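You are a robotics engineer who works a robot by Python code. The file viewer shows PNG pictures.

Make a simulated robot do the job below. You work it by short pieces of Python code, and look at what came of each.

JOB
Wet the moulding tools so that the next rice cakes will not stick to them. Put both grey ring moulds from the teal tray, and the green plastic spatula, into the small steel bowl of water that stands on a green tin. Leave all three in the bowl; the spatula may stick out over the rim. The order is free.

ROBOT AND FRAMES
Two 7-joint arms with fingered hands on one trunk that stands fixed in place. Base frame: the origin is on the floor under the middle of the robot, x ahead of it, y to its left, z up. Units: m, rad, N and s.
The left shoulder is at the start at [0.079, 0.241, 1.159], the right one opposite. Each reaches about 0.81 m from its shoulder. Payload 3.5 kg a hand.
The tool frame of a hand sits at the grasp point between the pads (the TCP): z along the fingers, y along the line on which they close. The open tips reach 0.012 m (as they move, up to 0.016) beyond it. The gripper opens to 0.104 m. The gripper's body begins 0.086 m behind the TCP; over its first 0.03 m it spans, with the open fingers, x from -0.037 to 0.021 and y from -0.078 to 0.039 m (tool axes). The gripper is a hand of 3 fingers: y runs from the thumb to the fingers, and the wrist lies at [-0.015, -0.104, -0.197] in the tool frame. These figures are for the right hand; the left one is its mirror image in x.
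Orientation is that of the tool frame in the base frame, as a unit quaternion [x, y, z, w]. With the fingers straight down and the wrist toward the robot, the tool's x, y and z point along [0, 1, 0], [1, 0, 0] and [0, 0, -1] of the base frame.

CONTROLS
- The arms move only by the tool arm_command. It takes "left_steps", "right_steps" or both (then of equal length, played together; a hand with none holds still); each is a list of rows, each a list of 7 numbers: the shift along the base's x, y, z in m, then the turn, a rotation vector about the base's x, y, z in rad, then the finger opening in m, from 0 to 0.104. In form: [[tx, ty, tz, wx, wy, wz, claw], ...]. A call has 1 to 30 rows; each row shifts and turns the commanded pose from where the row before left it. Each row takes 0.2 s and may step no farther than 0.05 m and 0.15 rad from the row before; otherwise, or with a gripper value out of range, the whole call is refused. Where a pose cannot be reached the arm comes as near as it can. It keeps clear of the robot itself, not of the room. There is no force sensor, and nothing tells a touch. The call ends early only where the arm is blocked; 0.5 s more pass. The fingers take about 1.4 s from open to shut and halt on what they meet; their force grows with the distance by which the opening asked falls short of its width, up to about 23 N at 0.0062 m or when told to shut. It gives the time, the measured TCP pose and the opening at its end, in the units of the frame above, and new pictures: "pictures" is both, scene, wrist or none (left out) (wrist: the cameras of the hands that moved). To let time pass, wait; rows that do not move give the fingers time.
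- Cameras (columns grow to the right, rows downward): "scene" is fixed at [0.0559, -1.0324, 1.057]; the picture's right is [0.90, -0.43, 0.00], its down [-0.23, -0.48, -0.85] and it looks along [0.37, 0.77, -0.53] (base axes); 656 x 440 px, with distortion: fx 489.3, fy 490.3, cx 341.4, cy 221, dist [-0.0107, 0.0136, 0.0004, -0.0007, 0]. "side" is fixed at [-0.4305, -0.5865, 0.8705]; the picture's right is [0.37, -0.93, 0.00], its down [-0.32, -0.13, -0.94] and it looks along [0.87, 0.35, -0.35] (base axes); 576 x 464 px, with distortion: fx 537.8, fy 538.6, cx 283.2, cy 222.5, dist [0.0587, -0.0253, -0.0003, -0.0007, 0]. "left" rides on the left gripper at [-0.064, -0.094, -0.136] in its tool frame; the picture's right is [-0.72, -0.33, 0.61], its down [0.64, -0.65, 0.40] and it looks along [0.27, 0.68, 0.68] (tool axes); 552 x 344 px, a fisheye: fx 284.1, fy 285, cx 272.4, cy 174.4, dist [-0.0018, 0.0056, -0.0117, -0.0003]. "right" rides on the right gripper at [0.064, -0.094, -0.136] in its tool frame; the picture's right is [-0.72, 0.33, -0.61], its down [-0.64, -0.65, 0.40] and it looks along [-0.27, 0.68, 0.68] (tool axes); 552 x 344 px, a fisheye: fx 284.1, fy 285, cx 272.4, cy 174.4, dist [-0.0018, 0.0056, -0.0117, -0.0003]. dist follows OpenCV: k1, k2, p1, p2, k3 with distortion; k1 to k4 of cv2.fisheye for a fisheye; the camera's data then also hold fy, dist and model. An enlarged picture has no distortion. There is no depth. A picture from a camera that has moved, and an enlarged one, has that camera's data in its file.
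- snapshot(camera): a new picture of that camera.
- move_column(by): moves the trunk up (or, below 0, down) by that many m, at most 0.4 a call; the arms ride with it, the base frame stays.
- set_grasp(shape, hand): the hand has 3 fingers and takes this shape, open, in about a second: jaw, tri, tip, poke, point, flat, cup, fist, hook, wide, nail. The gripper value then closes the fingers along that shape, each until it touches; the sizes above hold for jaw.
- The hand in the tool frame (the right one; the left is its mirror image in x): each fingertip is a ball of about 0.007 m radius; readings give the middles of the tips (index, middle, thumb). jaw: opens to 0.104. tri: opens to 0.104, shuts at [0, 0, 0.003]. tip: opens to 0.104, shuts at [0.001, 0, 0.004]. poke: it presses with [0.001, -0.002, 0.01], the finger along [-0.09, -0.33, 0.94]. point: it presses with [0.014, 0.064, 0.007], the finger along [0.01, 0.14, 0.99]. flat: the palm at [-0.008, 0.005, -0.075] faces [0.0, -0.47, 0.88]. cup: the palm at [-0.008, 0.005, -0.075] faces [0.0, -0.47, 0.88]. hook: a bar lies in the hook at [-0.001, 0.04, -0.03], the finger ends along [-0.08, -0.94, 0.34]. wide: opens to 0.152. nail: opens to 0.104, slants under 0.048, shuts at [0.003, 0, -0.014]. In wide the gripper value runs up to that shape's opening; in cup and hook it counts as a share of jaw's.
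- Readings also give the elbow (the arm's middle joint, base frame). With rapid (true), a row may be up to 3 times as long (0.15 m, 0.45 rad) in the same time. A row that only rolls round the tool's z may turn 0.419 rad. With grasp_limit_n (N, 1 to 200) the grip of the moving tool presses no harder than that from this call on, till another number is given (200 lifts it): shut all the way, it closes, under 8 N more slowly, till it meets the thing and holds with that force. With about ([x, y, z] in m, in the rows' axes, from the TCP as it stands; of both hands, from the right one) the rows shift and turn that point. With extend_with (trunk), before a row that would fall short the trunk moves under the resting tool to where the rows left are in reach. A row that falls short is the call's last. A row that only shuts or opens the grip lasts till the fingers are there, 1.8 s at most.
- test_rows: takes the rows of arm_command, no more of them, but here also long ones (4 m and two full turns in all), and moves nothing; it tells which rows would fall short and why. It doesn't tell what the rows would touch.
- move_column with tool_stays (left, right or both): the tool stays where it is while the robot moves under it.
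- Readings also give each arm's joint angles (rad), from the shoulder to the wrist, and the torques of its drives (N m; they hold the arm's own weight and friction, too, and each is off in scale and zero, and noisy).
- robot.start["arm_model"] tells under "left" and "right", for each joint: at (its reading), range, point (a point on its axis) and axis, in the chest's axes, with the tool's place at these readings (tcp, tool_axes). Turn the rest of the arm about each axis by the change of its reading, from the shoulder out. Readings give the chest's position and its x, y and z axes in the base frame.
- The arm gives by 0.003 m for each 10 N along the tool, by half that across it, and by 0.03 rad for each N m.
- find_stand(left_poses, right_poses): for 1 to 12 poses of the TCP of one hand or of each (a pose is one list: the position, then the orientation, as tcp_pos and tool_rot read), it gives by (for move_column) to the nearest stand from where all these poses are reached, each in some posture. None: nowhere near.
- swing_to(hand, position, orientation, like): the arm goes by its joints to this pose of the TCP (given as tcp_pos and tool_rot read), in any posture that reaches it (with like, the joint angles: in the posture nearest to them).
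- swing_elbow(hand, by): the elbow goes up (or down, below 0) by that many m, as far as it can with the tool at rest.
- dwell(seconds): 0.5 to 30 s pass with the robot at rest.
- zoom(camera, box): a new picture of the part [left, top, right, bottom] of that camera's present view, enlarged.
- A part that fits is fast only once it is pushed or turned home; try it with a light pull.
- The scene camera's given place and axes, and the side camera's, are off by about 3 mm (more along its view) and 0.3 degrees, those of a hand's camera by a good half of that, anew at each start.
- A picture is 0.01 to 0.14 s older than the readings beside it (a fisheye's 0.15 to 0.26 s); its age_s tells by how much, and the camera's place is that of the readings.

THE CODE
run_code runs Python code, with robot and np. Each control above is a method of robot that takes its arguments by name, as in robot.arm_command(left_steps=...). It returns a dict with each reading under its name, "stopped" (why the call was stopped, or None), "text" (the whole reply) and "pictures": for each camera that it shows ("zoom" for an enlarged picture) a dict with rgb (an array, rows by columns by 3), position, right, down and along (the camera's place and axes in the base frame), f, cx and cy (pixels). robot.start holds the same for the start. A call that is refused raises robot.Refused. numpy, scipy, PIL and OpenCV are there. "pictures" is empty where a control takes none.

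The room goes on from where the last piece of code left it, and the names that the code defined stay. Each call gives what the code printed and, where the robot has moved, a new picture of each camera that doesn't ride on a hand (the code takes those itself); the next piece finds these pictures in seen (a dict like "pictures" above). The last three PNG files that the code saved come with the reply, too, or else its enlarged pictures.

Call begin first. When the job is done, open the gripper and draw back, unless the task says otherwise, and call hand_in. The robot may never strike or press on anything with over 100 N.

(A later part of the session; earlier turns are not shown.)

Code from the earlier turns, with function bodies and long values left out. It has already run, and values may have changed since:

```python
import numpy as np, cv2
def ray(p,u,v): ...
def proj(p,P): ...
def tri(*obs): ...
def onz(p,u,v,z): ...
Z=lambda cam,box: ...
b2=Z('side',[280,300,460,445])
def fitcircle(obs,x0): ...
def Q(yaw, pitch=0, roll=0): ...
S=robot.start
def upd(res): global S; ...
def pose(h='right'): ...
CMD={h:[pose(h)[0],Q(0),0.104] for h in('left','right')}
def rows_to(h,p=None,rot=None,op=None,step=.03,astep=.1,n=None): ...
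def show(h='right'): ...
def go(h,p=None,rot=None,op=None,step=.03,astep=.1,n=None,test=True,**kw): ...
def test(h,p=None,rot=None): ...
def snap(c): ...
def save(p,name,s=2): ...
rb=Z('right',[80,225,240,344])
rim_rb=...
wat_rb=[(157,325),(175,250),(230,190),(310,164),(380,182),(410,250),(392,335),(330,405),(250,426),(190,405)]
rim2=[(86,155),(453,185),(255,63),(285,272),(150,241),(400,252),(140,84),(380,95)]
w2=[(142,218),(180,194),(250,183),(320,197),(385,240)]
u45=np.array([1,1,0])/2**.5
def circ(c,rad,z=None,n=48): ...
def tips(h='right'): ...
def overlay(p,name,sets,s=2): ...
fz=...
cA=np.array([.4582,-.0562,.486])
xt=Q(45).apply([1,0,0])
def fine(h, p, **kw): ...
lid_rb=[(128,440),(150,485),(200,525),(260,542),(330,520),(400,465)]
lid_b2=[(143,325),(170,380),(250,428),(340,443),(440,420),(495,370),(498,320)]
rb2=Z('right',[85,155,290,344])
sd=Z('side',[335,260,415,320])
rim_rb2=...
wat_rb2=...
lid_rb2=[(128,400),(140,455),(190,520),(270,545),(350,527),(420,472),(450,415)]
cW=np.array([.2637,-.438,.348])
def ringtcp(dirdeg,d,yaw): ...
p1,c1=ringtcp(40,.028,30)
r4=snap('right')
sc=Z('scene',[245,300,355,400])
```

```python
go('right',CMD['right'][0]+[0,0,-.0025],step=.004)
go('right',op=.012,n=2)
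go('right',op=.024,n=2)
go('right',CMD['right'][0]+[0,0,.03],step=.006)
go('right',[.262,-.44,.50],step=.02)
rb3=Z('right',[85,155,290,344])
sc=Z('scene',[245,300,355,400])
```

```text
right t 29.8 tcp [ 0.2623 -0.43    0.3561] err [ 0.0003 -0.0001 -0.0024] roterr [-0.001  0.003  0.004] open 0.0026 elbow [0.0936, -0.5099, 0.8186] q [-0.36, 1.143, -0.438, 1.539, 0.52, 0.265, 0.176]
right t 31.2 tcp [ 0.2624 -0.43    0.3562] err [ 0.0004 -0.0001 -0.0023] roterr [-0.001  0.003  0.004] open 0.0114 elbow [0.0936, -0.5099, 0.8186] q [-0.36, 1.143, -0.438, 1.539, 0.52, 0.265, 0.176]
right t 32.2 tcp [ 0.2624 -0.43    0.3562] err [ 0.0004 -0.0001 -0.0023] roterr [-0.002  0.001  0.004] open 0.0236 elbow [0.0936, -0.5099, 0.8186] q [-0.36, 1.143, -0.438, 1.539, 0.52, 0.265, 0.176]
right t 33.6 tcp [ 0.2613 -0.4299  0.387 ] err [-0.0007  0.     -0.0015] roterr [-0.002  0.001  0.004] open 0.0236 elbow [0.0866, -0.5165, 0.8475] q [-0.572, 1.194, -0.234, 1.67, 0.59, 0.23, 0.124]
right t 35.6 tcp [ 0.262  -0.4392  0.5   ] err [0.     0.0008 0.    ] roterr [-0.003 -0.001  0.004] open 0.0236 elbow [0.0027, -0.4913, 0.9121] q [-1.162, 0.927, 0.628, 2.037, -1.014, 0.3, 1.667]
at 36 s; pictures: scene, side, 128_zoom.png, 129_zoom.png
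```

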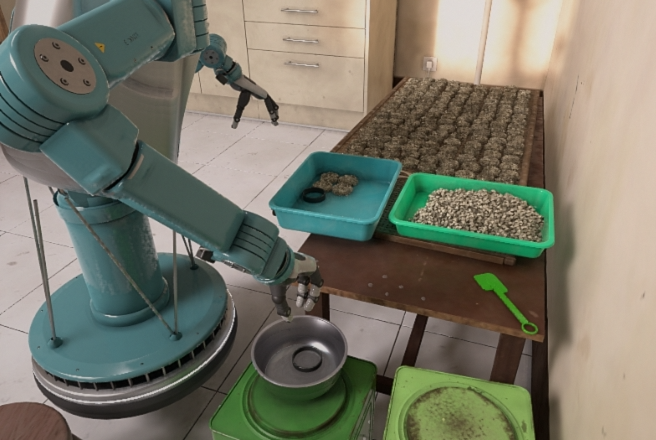

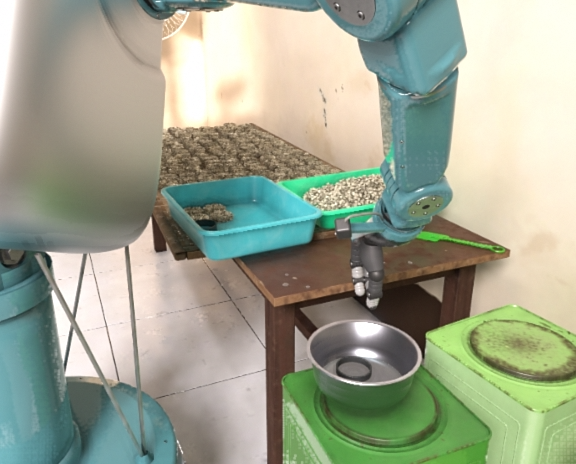

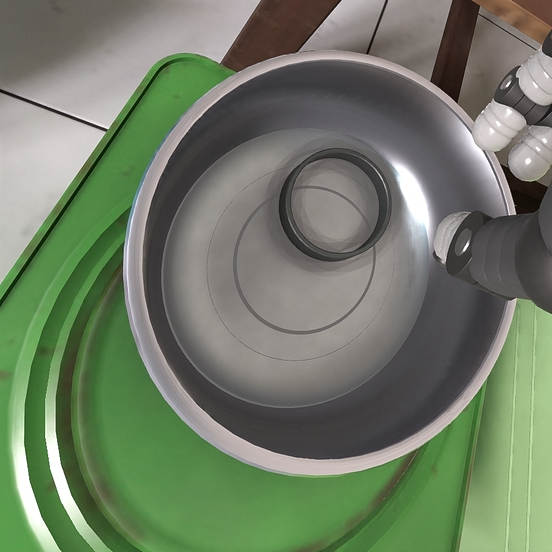

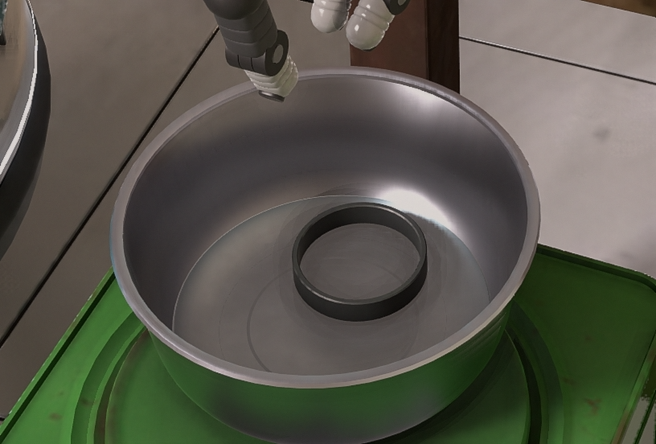

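```python
R1=[(286,207),(295,172),(320,151),(345,148),(375,166),(391,200),(383,232),(360,252),(330,256),(300,240)]
for z in(.352,.356,.36): print(z,fz(rb3,R1,z))
rim_rb3=[(124,260),(140,180),(185,112),(250,66),(320,50),(400,65),(460,107),(515,305),(490,380),(430,443),(320,476),(240,455),(170,400),(135,335)]
print(fz(rb3,rim_rb3,.4075))
res=upd(robot.move_column(by=0.10))
for h in('left','right'): CMD[h][0]=pose(h)[0]
show();show('left')
gA=cA-.025*u45+.002*xt
test('right',[gA[0],gA[1],.61],Q(45))
```

```text
0.352 [ 0.2872 -0.4202  0.0285]
0.356 [ 0.2853 -0.4204  0.0281]
0.36 [ 0.2833 -0.4205  0.0277]
[ 0.2643 -0.4384  0.0846]
right t 37.4 tcp [ 0.2621 -0.4406  0.5977] err [0. 0. 0.] roterr [ 0.002 -0.001  0.004] open 0.0236 elbow [-0.0182, -0.5071, 0.9967] q [-1.157, 1.018, 0.581, 1.998, -1.26, 0.319, 1.984]
left t 37.4 tcp [0.4171 0.269  0.6583] err [0. 0. 0.] roterr [-0.003  0.079 -0.001] open 0.1038 elbow [0.0861, 0.3913, 0.7794] q [0.042, 0.529, -0.079, 2.374, 0.291, -1.464, 0.422]
every row is in reach
right fingertips at the last pose, as now bent (base frame): [[0.448, -0.054, 0.607], [0.46, -0.066, 0.607], [0.425, -0.086, 0.608]]
at 37 s; pictures: scene, side
```

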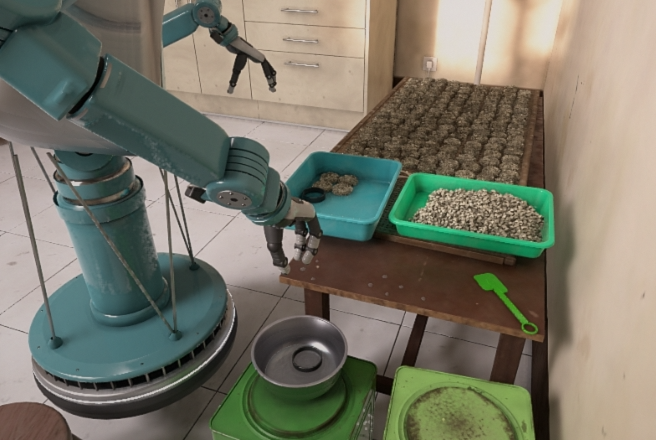

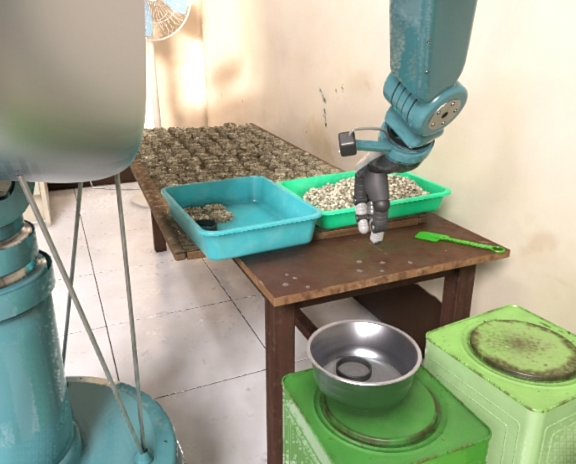

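```python
go('right',[.29,-.43,.68],step=.03)
res=upd(robot.swing_to(hand='right',position=[.31,-.41,.68],orientation=list(Q(10).as_quat()),like=[-0.87,0.7,0.55,2.3,0.72,-0.7,0.18]))
CMD['right'][0]=np.array([.31,-.41,.68]);CMD['right'][1]=Q(10);show()
test('right',[gA[0],gA[1],.61],Q(45))
```

```text
right t 38.5 tcp [ 0.2879 -0.429   0.6812] err [-0.0021  0.001   0.0012] roterr [-0.003 -0.001  0.004] open 0.0236 elbow [-0.0539, -0.4791, 0.9829] q [-1.086, 0.836, 0.881, 2.222, -1.571, 0.689, 2.379]
right t 42.1 tcp [ 0.309  -0.4096  0.6804] err [-0.001   0.0004  0.0004] roterr [-0.001 -0.002 -0.   ] open 0.0235 elbow [-0.0692, -0.4368, 0.9101] q [-0.78, 0.646, 0.719, 2.368, 1.005, -0.873, -0.145]
every row is in reach
right fingertips at the last pose, as now bent (base frame): [[0.448, -0.055, 0.606], [0.46, -0.067, 0.606], [0.425, -0.087, 0.607]]
at 42 s; pictures: scene, side
```

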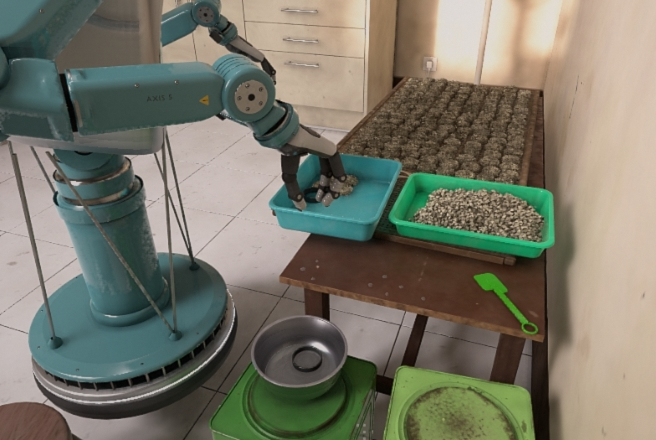

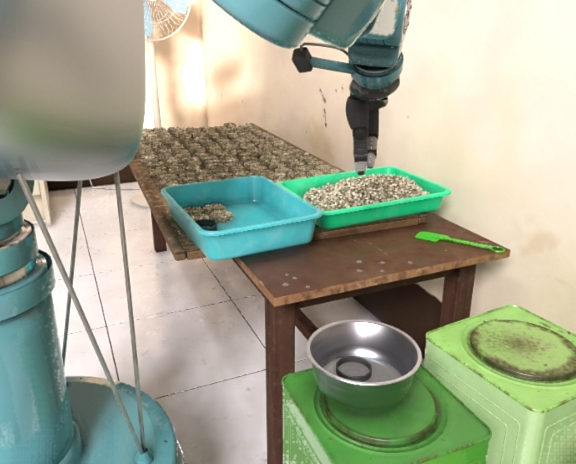

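```python
go('right',[gA[0],gA[1],.61],Q(45),op=.028)
go('right',[gA[0],gA[1],.555],step=.02)
r3=snap('right');overlay(r3,'r',[(circ(cA,.0283),(255,0,0)),(tips(),(255,255,0))])
sz=Z('side',[160,150,270,245]);save(sz,'s',1)
```

```text
right t 45.1 tcp [ 0.4389 -0.0712  0.6113] err [-0.0002  0.0013  0.0013] roterr [-0.006  0.     0.004] open 0.0272 elbow [0.1609, -0.3247, 0.7494] q [0.339, 0.328, -0.578, 2.054, 0.368, -1.251, -0.098]
right t 46.2 tcp [ 0.438  -0.0713  0.5553] err [-0.0011  0.0012  0.0003] roterr [-0.005 -0.002  0.004] open 0.0272 elbow [0.1492, -0.3185, 0.7437] q [0.298, 0.323, -0.599, 1.888, 0.353, -1.059, -0.148]
at 46 s; pictures: scene, side, r.png, s.png
```

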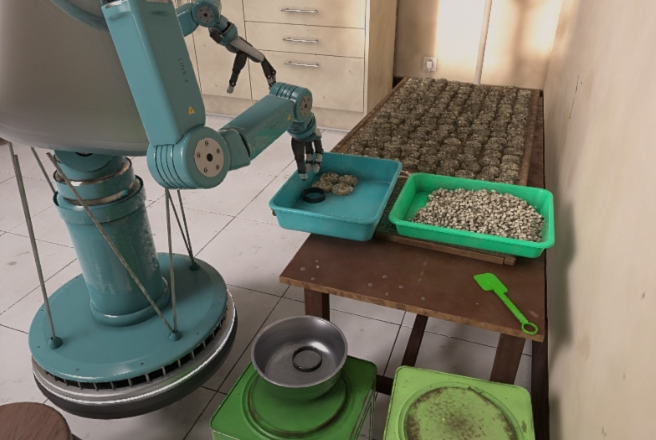

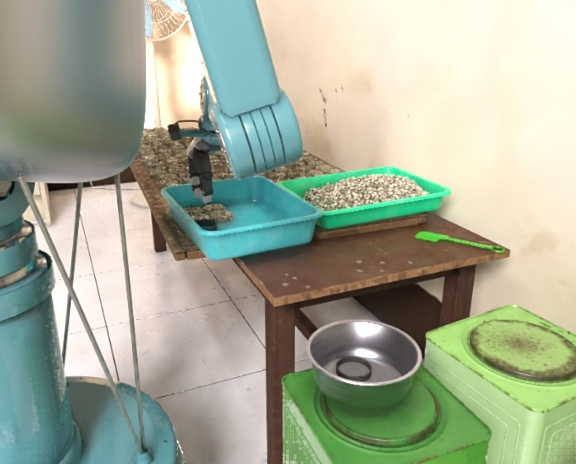

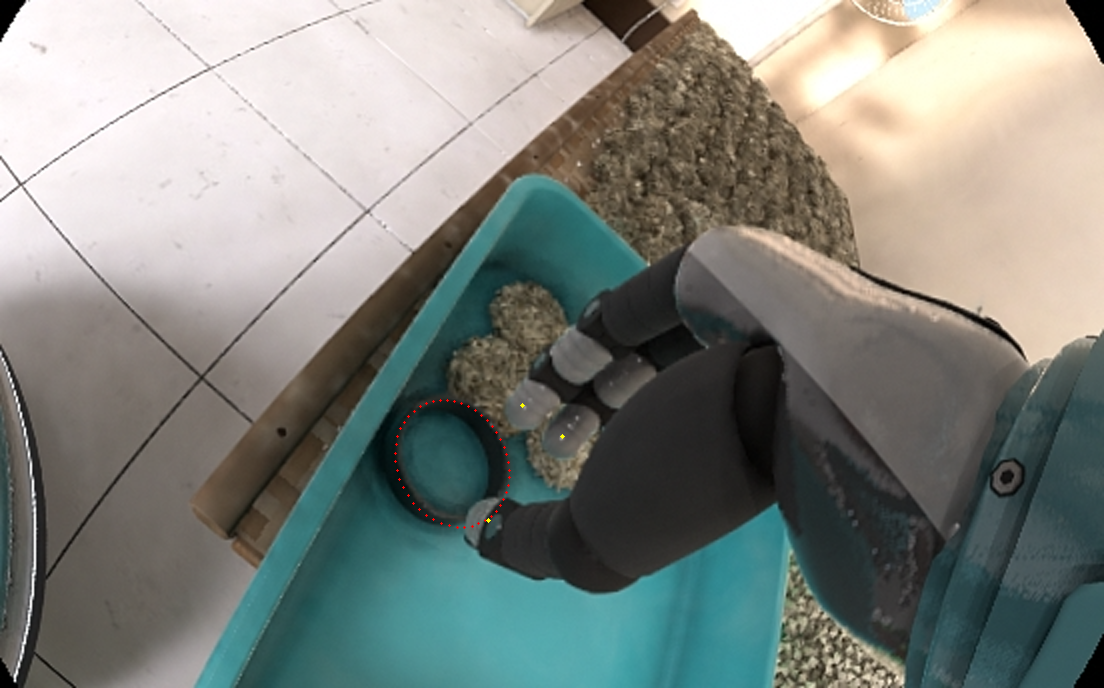

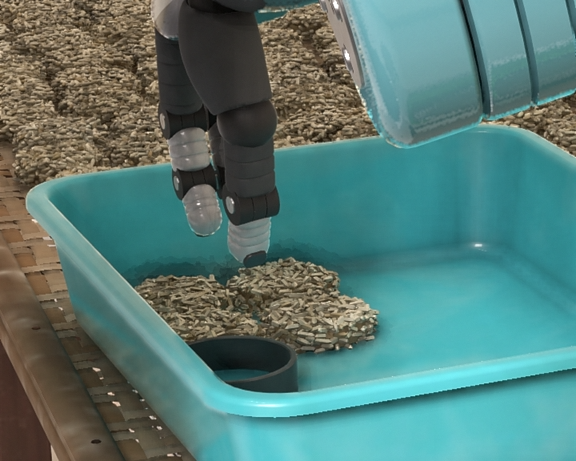

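```python
print([ ((onz(r3,u/2,v/2,.527)-cA)@xt).round(3) for u,v in[(400,390),(340,480),(450,310)]])
go('right',[gA[0],gA[1],.51],step=.012)
fine('right',[gA[0],gA[1],.50])
go('right',CMD['right'][0]+[0,0,-.0168],step=.006)
r3=snap('right');overlay(r3,'r0',[(circ(cA,.0283),(255,0,0)),(tips(),(255,255,0))])
go('right',op=.014,n=1,grasp_limit_n=10)
res=go('right',op=0,n=4,grasp_limit_n=10)
print(res['right_fingertips'])
r3=snap('right');overlay(r3,'r',[(circ(cA,.0283),(255,0,0)),(tips(),(255,255,0))])
```

```text
[np.float64(0.043), np.float64(0.043), np.float64(0.045)]
right t 47.5 tcp [ 0.4394 -0.0735  0.5113] err [ 0.0003 -0.001   0.0013] roterr [-0.003 -0.003  0.003] open 0.0272 elbow [0.1475, -0.3156, 0.7439] q [0.298, 0.305, -0.618, 1.726, 0.363, -0.909, -0.195]
right t 48.1 tcp [ 0.44   -0.0725  0.4994] err [ 0.0012 -0.0011  0.0007] roterr [-0.003 -0.001  0.001] open 0.0272 elbow [0.1498, -0.3108, 0.7443] q [0.302, 0.295, -0.625, 1.676, 0.363, -0.869, -0.208]
right t 49.2 tcp [ 0.4388 -0.0716  0.4834] err [-0.     -0.0002  0.0015] roterr [-0.001 -0.002  0.006] open 0.0275 elbow [0.1486, -0.3072, 0.743] q [0.305, 0.286, -0.634, 1.611, 0.368, -0.813, -0.227]
right t 49.9 tcp [ 0.4397 -0.0727  0.4838] err [ 0.0009 -0.0013  0.0019] roterr [-0.003 -0.001  0.006] open 0.0196 elbow [0.1532, -0.3095, 0.7441] q [0.307, 0.286, -0.634, 1.613, 0.37, -0.817, -0.227]
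right t 51.0 tcp [ 0.439  -0.073   0.4817] err [ 0.0002 -0.0016 -0.0002] roterr [-0.003 -0.001  0.006] open 0.0126 elbow [0.1496, -0.3085, 0.7434] q [0.305, 0.286, -0.634, 1.607, 0.37, -0.812, -0.227]
[[0.0055, 0.0098, 0.0011], [-0.0108, 0.0118, 0.003], [0.0011, -0.0065, 0.001]]
at 51 s; pictures: scene, side, r0.png, r.png
```

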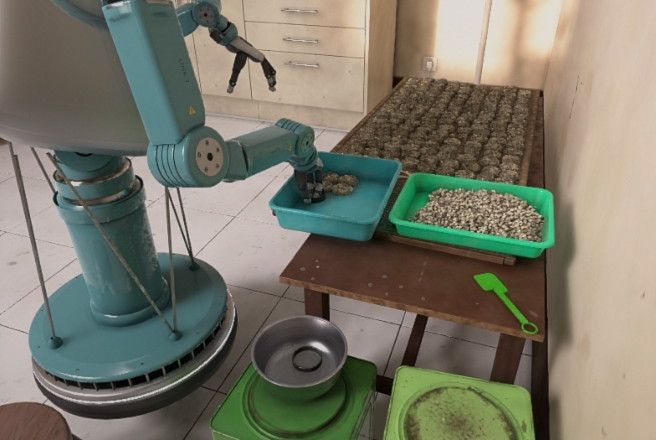

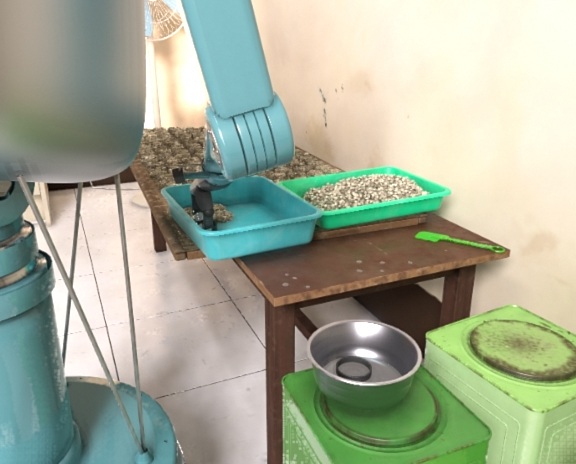

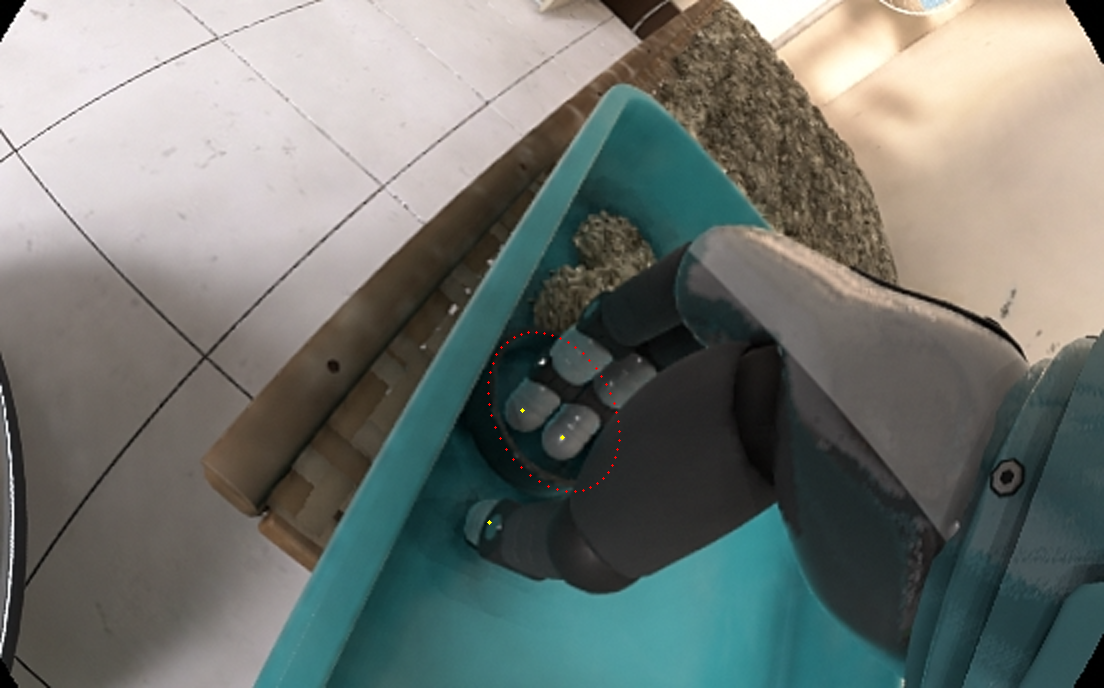

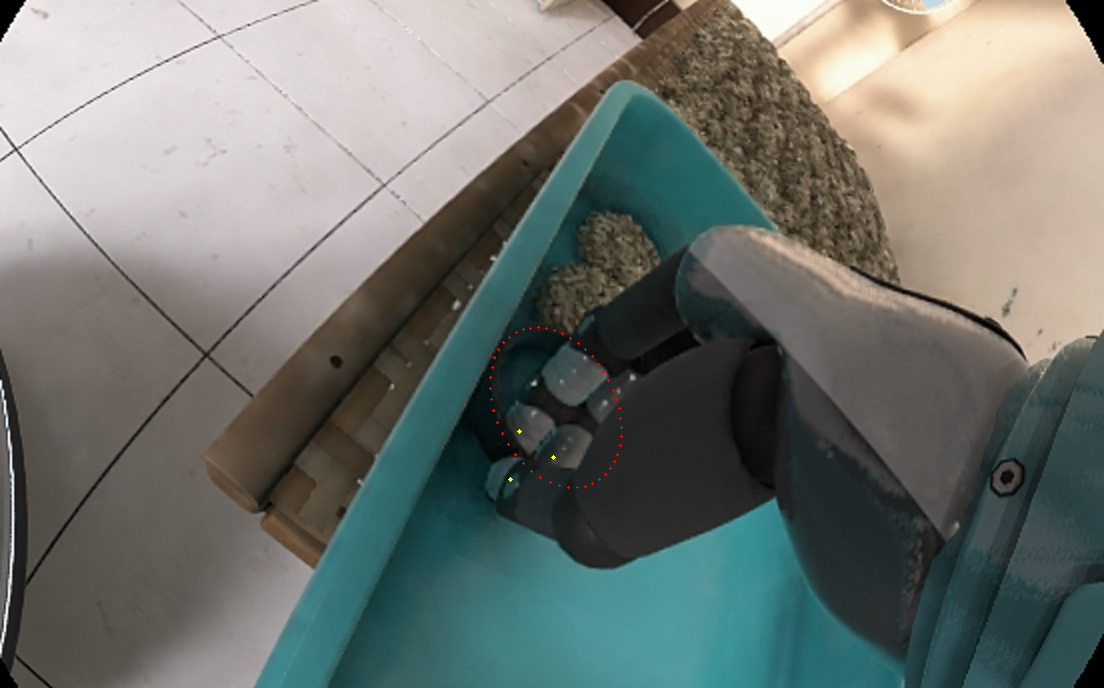

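```python
res=go('right',CMD['right'][0]+[0,0,.003],n=3)
res=go('right',n=3)
print(res['right_fingertips'])
rz=Z('right',[200,140,330,280]);
sc=Z('scene',[285,165,355,215])
```

```text
right t 51.9 tcp [ 0.4392 -0.0713  0.4832] err [ 0.0004  0.0001 -0.0017] roterr [-0.006  0.     0.004] open 0.0092 elbow [0.1496, -0.3085, 0.7434] q [0.305, 0.286, -0.634, 1.614, 0.367, -0.82, -0.223]
right t 52.6 tcp [ 0.4395 -0.0712  0.4834] err [ 0.0007  0.0002 -0.0015] roterr [-0.004 -0.     0.004] open 0.0085 elbow [0.1496, -0.3085, 0.7434] q [0.307, 0.284, -0.634, 1.614, 0.367, -0.819, -0.223]
[[0.0048, 0.0078, 0.0034], [-0.0114, 0.0098, 0.0033], [0.0007, -0.0074, 0.0024]]
at 53 s; pictures: scene, side, 153_zoom.png, 154_zoom.png
```

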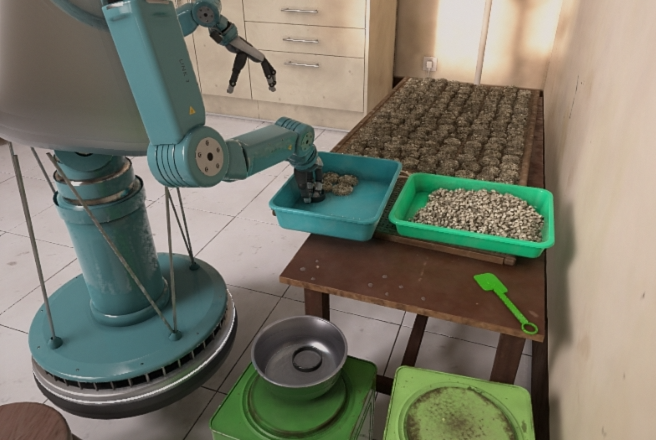

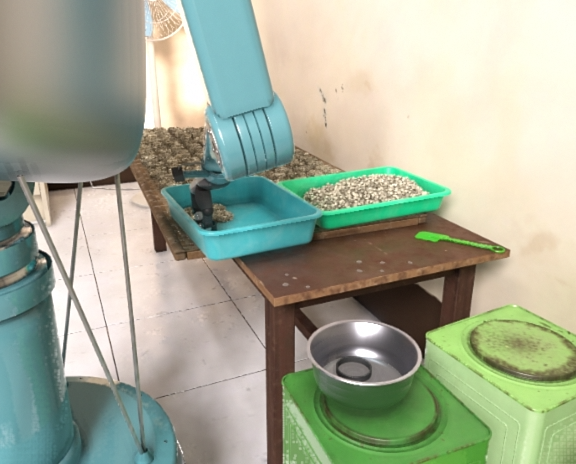

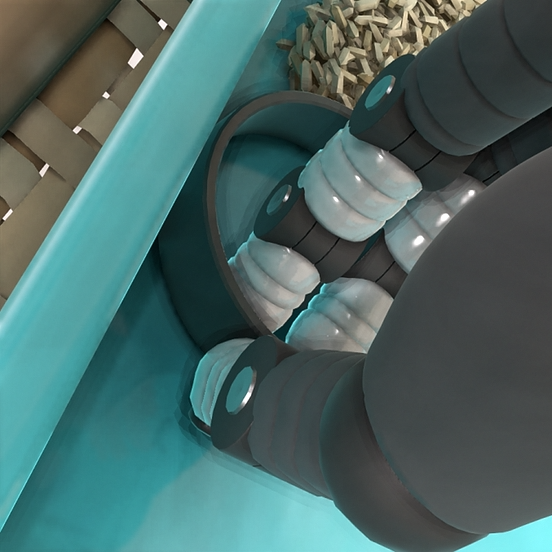

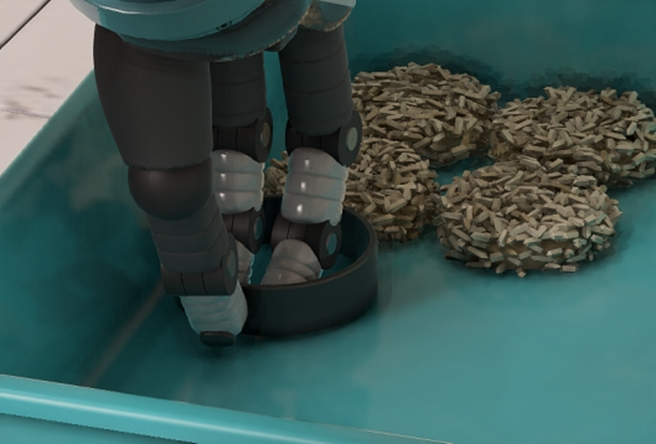

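```python
res=go('right',CMD['right'][0]+[0,0,.003],n=3);print(res['right_fingertips'])
res=go('right',CMD['right'][0]+[.002,-.002,.02],step=.005)
print(res['right_fingertips'])
rz=Z('right',[200,140,330,280]);
sc=Z('scene',[280,160,350,210])
```

```text
right t 53.5 tcp [ 0.4384 -0.0705  0.4879] err [-0.0004  0.0009 -0.    ] roterr [-0.004 -0.     0.004] open 0.009 elbow [0.1496, -0.3085, 0.7434] q [0.304, 0.286, -0.632, 1.625, 0.363, -0.827, -0.22]
[[0.0048, 0.0078, 0.0034], [-0.0114, 0.0098, 0.0033], [0.0012, -0.0065, 0.0004]]
right t 54.8 tcp [ 0.44   -0.0728  0.5063] err [-0.0008  0.0006 -0.0016] roterr [-0.003 -0.003  0.001] open 0.0087 elbow [0.1482, -0.3128, 0.7403] q [0.293, 0.291, -0.604, 1.705, 0.363, -0.901, -0.22]
[[0.0048, 0.0078, 0.0034], [-0.0114, 0.0098, 0.0033], [0.0014, -0.0065, 0.0017]]
at 55 s; pictures: scene, side, 158_zoom.png, 159_zoom.png
```

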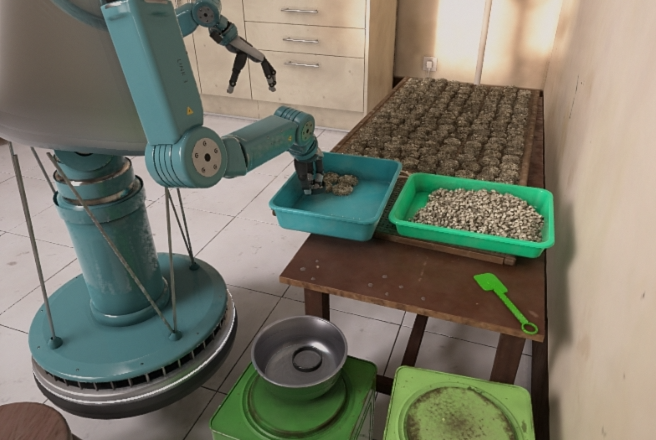

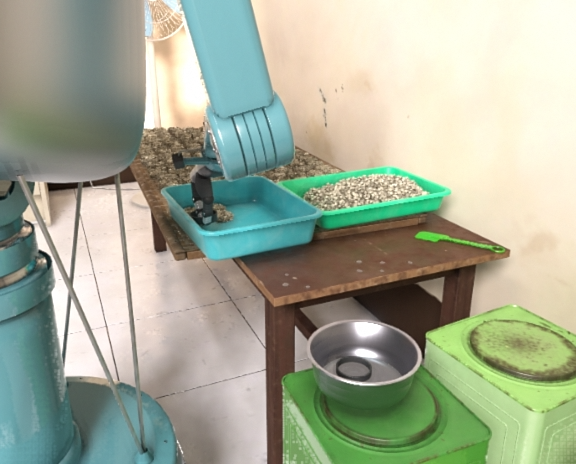

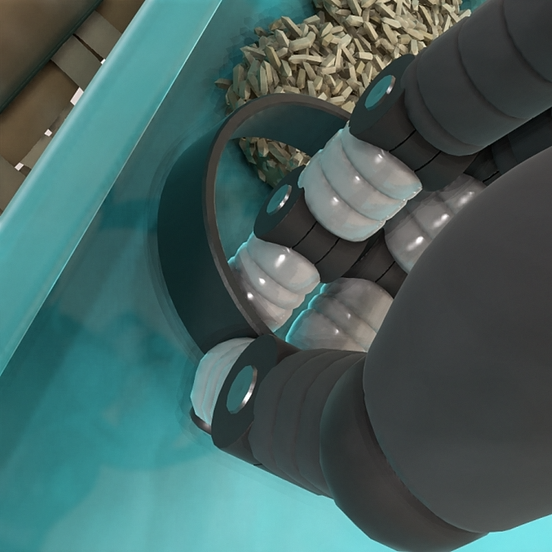

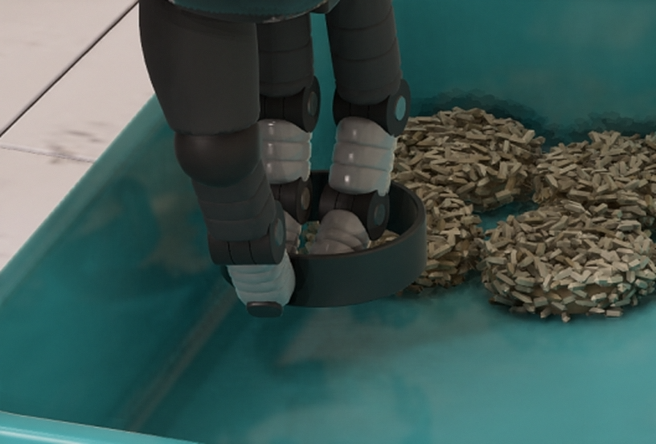

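```python
go('right',CMD['right'][0]+[0.004,-.004,.095],step=.015)
go('right',[.27,-.44,.605],Q(-10),step=.025)
res=upd(robot.move_column(by=-0.10))
for h in('left','right'): CMD[h][0]=pose(h)[0]
show()
p2,c2=ringtcp(-119,.031,-70);print(p2,c2,np.hypot(*(c2[:2]-[.2853,-.4204])))
test('right',[p2[0],p2[1],.50],Q(-70))
test('right',[p2[0],p2[1],.355],Q(-70))
print(onz(r4,0,0,.45))
```

```text
right t 56.6 tcp [ 0.4443 -0.0781  0.6044] err [-0.0005 -0.0007  0.0015] roterr [-0.003 -0.003  0.001] open 0.0087 elbow [0.1606, -0.3256, 0.7501] q [0.339, 0.335, -0.56, 2.023, 0.391, -1.222, -0.12]
right t 60.5 tcp [ 0.2708 -0.4388  0.6043] err [ 0.0008  0.0012 -0.0007] roterr [-0.006 -0.002  0.   ] open 0.0078 elbow [-0.0943, -0.4075, 0.9091] q [-0.836, 0.536, 0.529, 2.229, 0.588, -0.616, 0.237]
right t 62.2 tcp [ 0.2696 -0.4389  0.5053] err [0. 0. 0.] roterr [ 0.003 -0.003  0.   ] open 0.0059 elbow [-0.0743, -0.3994, 0.8474] q [-0.887, 0.504, 0.562, 2.243, 0.628, -0.45, 0.209]
[ 0.24293948 -0.44059483  0.348     ] [ 0.2486709  -0.46511321  0.348     ] 0.05780105594073872
every row is in reach
right fingertips at the last pose, as now bent (base frame): [[0.251, -0.448, 0.496], [0.235, -0.453, 0.495], [0.242, -0.434, 0.497]]
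every row is in reach
right fingertips at the last pose, as now bent (base frame): [[0.251, -0.448, 0.351], [0.235, -0.453, 0.35], [0.242, -0.434, 0.352]]
[ 0.1385 -0.3249  0.45  ]
at 62 s; pictures: scene, side
```

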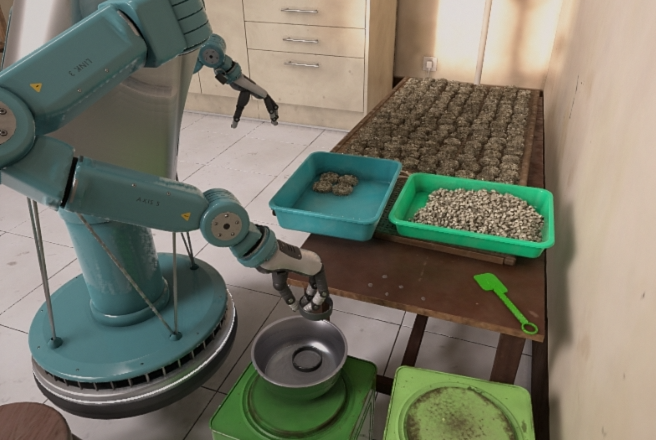

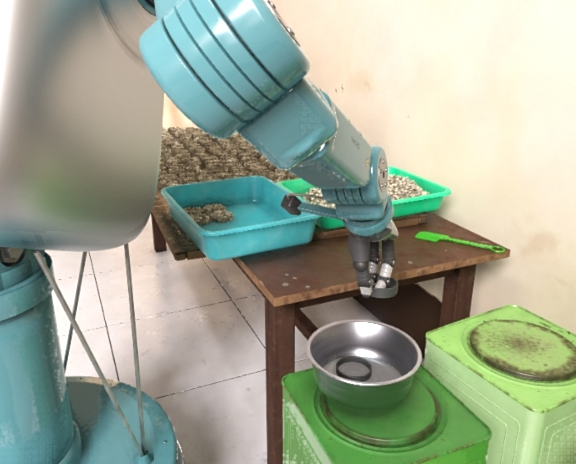

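```python
go('right',[p2[0],p2[1],.50],Q(-70),astep=.08)
go('right',[p2[0],p2[1],.42],step=.015)
def bowlsets(): return [(circ([*cW[:2],.4075],.085),(255,0,0)),(circ(cW,.0645),(0,0,255)),(circ([.2853,-.4204,.356],.028),(0,255,0)),(tips(),(255,255,0))]
r5=snap('right');overlay(r5,'r',bowlsets()+[(circ([c2[0],c2[1],.356],.028),(255,0,255))])
print(r5['position'])
sc=Z('scene',[235,270,375,400]);save(sc,'s',1)
```

```text
right t 65.5 tcp [ 0.2444 -0.4414  0.4976] err [ 0.0015 -0.0008 -0.0024] roterr [ 0.002  0.    -0.001] open 0.0054 elbow [-0.0744, -0.3201, 0.7747] q [-0.641, 0.232, 0.353, 2.396, -0.215, -1.173, 1.358]
right t 67.1 tcp [ 0.2434 -0.4409  0.4183] err [ 0.0005 -0.0003 -0.0017] roterr [0.    0.    0.001] open 0.0054 elbow [-0.0536, -0.3102, 0.7427] q [-0.518, 0.211, 0.251, 2.105, -0.344, -0.998, 1.44]
[ 0.2699 -0.3305  0.5549]
at 67 s; pictures: scene, side, r.png, s.png
```

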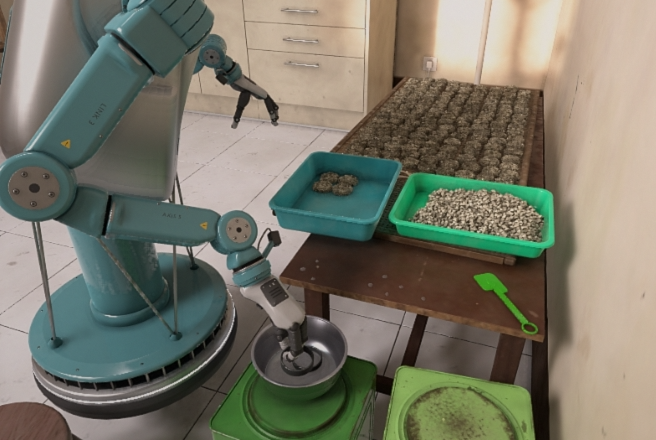

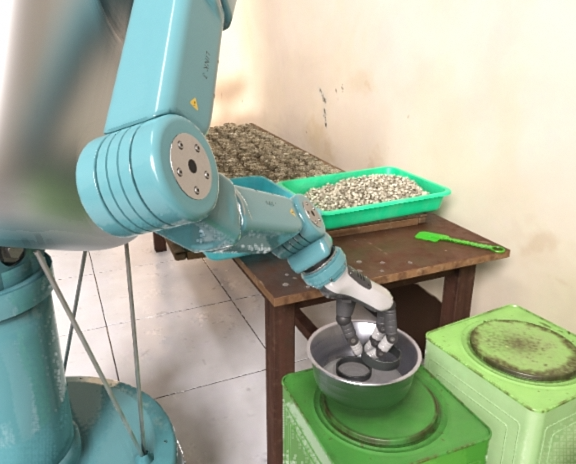

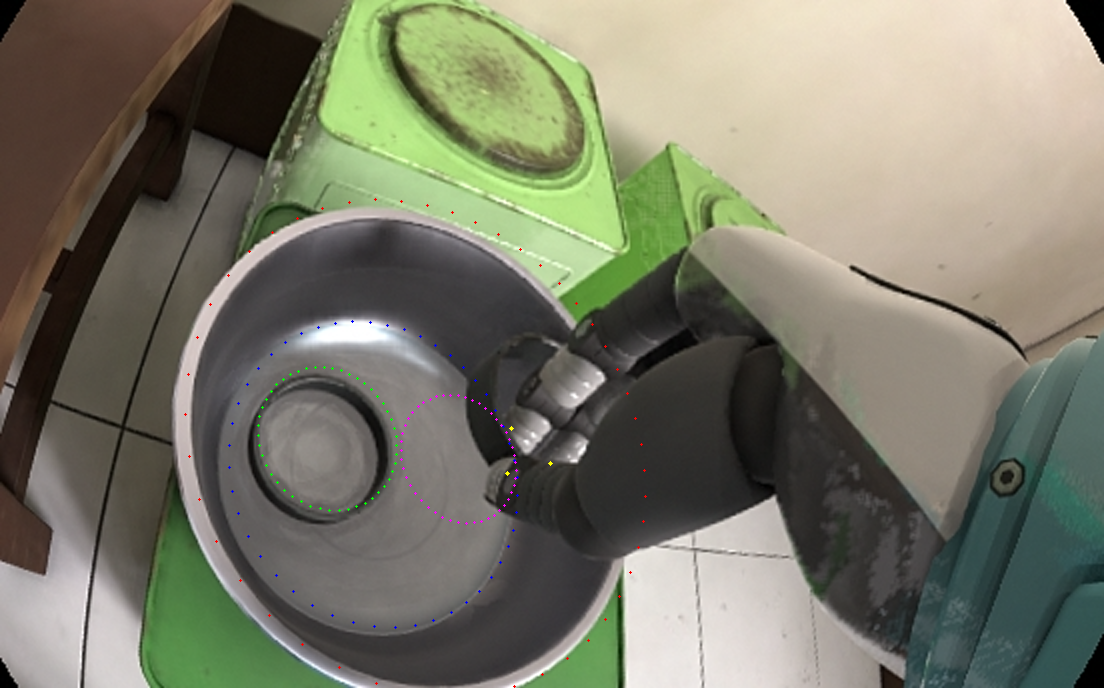

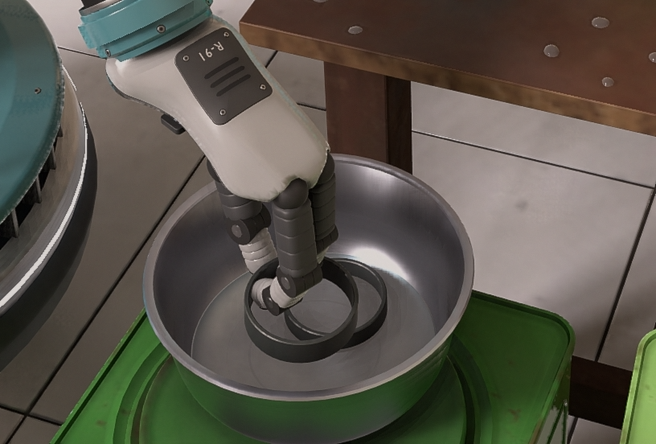

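```python
rb5=Z('right',[80,95,320,344]); sd=Z('side',[320,300,420,400]); rz=Z('right',[200,140,330,280])
```

```text
at 67 s; pictures: 172_zoom.png, 173_zoom.png, 174_zoom.png
```

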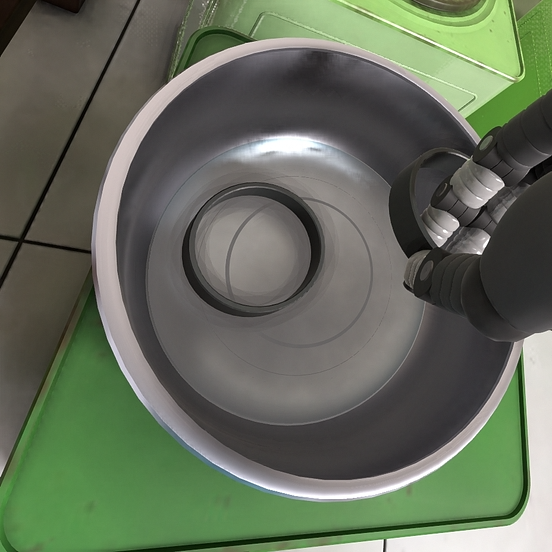

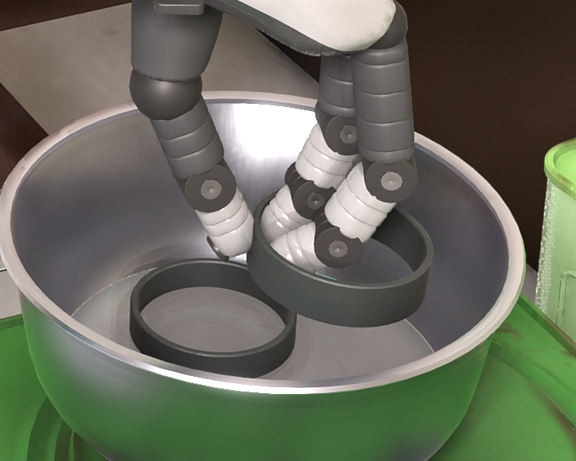

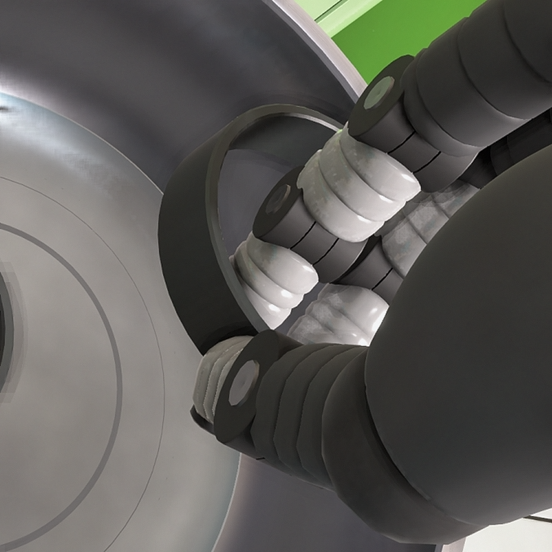

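```python
rim5=[(91,250),(105,175),(150,100),(210,55),(290,38),(370,52),(440,92),(522,350),(490,425),(420,480),(330,501),(240,482),(160,425),(110,345)]
wat5=[(146,280),(160,215),(205,160),(280,136),(350,155),(422,315),(392,380),(345,412),(280,425),(210,402),(165,350)]
r15=[(188,245),(200,205),(225,187),(255,183),(295,194),(320,225),(324,255),(305,292),(255,313),(215,296),(195,272)]
print(fz(rb5,rim5,.4075),fz(rb5,wat5,.348),fz(rb5,r15,.356))
print('joint fit',fitcircle([(rb5,rim5),(rb3,rim_rb3),(rb2,rim_rb2)],[.26,-.44,.41,.085])[0])
print('joint fit',fitcircle([(rb5,wat5),(rb2,wat_rb2)],[.26,-.44,.35,.065])[0])
print('joint fit',fitcircle([(rb5,r15),(rb3,R1)],[.28,-.42,.356,.028])[0])
print(tips(),proj(sd,tips()),proj(rz,tips()))
```

```text
[ 0.2631 -0.4322  0.0834] [ 0.2638 -0.4337  0.0651] [ 0.2834 -0.4168  0.028 ]
joint fit [ 0.2645 -0.4375  0.4032  0.0861]
joint fit [ 0.2646 -0.4371  0.3449  0.0658]
joint fit [ 0.285  -0.419   0.3535  0.0283]
[[ 0.25229057 -0.44659892  0.4159    ]
 [ 0.23479968 -0.4535097   0.4142    ]
 [ 0.24248832 -0.43431374  0.4166    ]] [[270.13921845 230.53616367]
 [278.29368889 269.20745246]
 [225.10777451 236.76308336]] [[242.04133438 278.80644037]
 [316.09855998 344.05736152]
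 [233.29927687 365.29582912]]
at 67 s; pictures: none, as the robot has not moved
```

```python
p2b=p2+[-.002,.002,0]
go('right',[p2b[0],p2b[1],.376],step=.008)
rb6=Z('right',[130,100,340,320]); sc=Z('scene',[245,300,355,400]); sd=Z('side',[300,290,430,410])
```

```text
right t 68.8 tcp [ 0.2407 -0.4384  0.3756] err [-0.0002  0.0002 -0.0004] roterr [ 0.002  0.    -0.001] open 0.0054 elbow [-0.04, -0.3198, 0.7269] q [-0.456, 0.243, 0.171, 1.93, -0.428, -0.925, 1.566]
at 69 s; pictures: scene, side, 176_zoom.png, 177_zoom.png, 178_zoom.png
```

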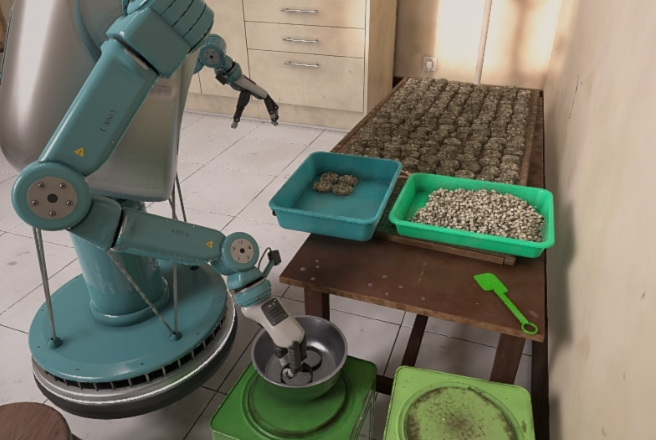

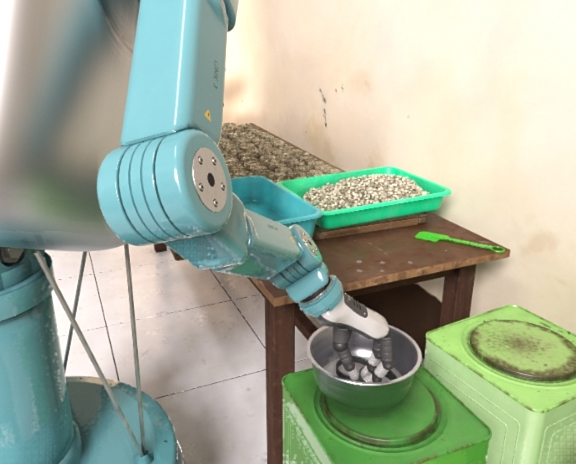

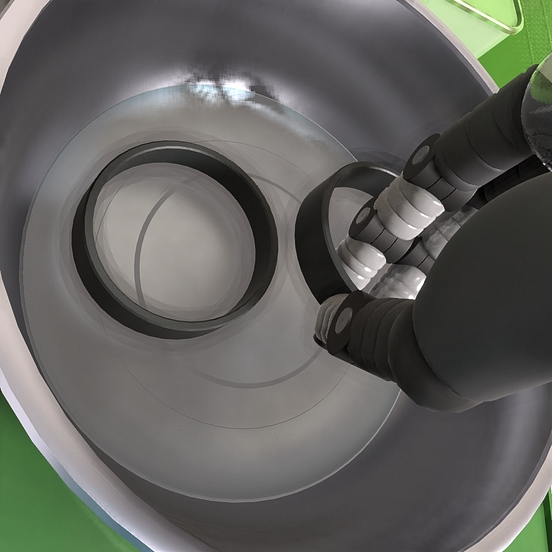

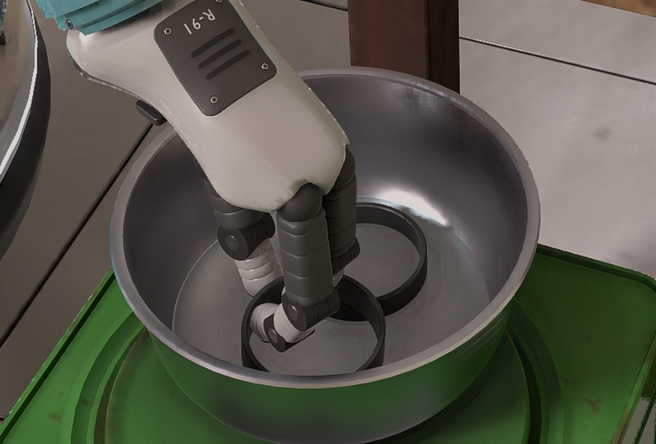

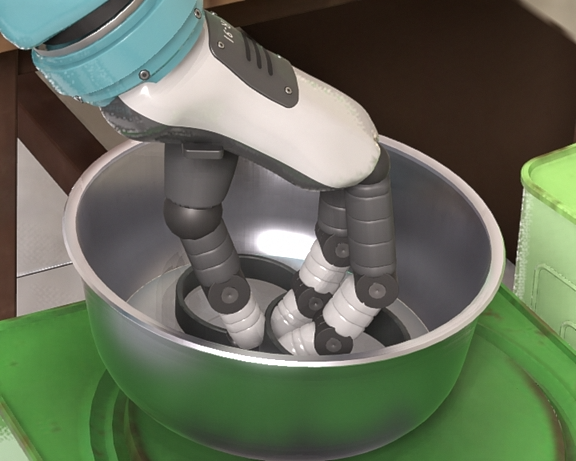

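```python
go('right',CMD['right'][0]+[0,0,-.016],step=.004);print(S['right_fingertips'])
rb6=Z('right',[130,100,340,320]); sc=Z('scene',[245,300,355,400])
```

```text
right t 70.1 tcp [ 0.2411 -0.4383  0.3593] err [ 0.0002  0.0003 -0.0007] roterr [ 0.002  0.    -0.001] open 0.0056 elbow [-0.0338, -0.3151, 0.7234] q [-0.421, 0.229, 0.164, 1.861, -0.454, -0.887, 1.578]
[[0.0059, 0.0078, 0.0035], [-0.0124, 0.0089, 0.0041], [-0.0001, -0.0068, 0.0024]]
at 70 s; pictures: scene, side, 181_zoom.png, 182_zoom.png
```

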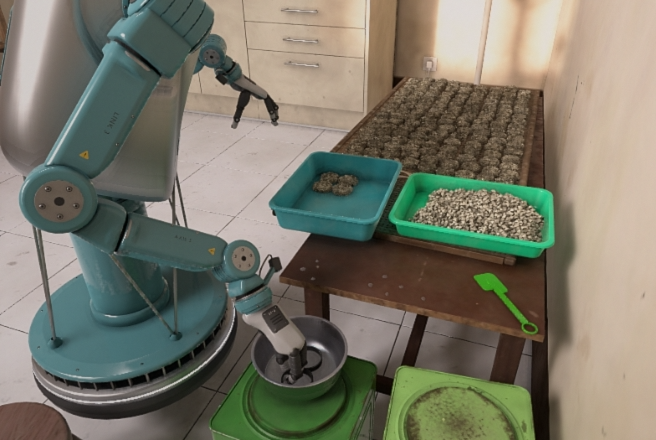

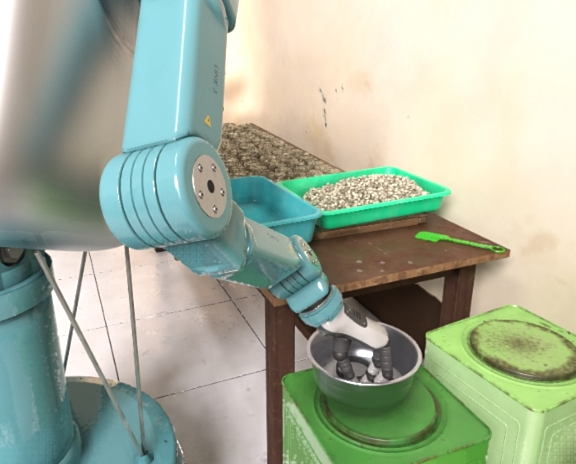

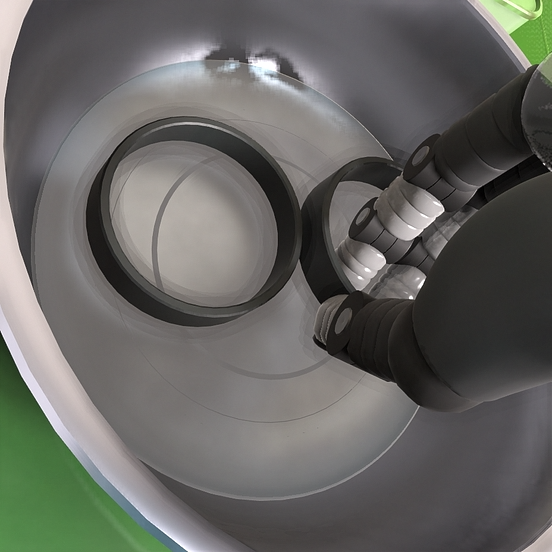

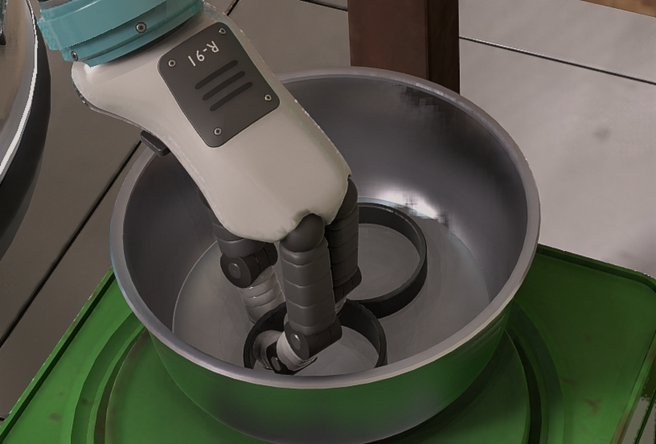

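```python
go('right',CMD['right'][0]+[0,0,-.002],step=.004)
go('right',op=.012,n=2)
go('right',op=.02,n=2)
go('right',CMD['right'][0]+[0,0,.03],step=.006)
go('right',[.25,-.44,.50],step=.02)
rb7=Z('right',[70,140,290,344])
sc=Z('scene',[245,300,355,400])
```

```text
right t 70.6 tcp [ 0.2399 -0.4385  0.3578] err [-0.001   0.0001 -0.0002] roterr [0.    0.    0.001] open 0.0055 elbow [-0.0316, -0.3131, 0.7179] q [-0.417, 0.229, 0.164, 1.852, -0.456, -0.88, 1.58]
right t 72.1 tcp [ 0.2397 -0.4387  0.3576] err [-0.0012 -0.0001 -0.0004] roterr [ 0.002  0.    -0.001] open 0.0089 elbow [-0.0337, -0.3155, 0.7189] q [-0.417, 0.229, 0.164, 1.852, -0.454, -0.88, 1.58]
right t 73.1 tcp [ 0.2397 -0.4387  0.3576] err [-0.0012 -0.0001 -0.0004] roterr [ 0.002  0.    -0.001] open 0.016 elbow [-0.0337, -0.3155, 0.7189] q [-0.417, 0.229, 0.164, 1.852, -0.454, -0.88, 1.58]
right t 74.8 tcp [ 0.24   -0.4388  0.3872] err [-0.0009 -0.0002 -0.0008] roterr [ 0.002  0.    -0.001] open 0.016 elbow [-0.0436, -0.3218, 0.7338] q [-0.48, 0.25, 0.183, 1.983, -0.405, -0.951, 1.548]
right t 76.3 tcp [ 0.2524 -0.4393  0.4994] err [ 0.0024  0.0007 -0.0006] roterr [0.002 0.    0.001] open 0.016 elbow [-0.0669, -0.3444, 0.7792] q [-0.646, 0.319, 0.319, 2.414, -0.213, -1.225, 1.438]
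at 76 s; pictures: scene, side, 189_zoom.png, 190_zoom.png
```

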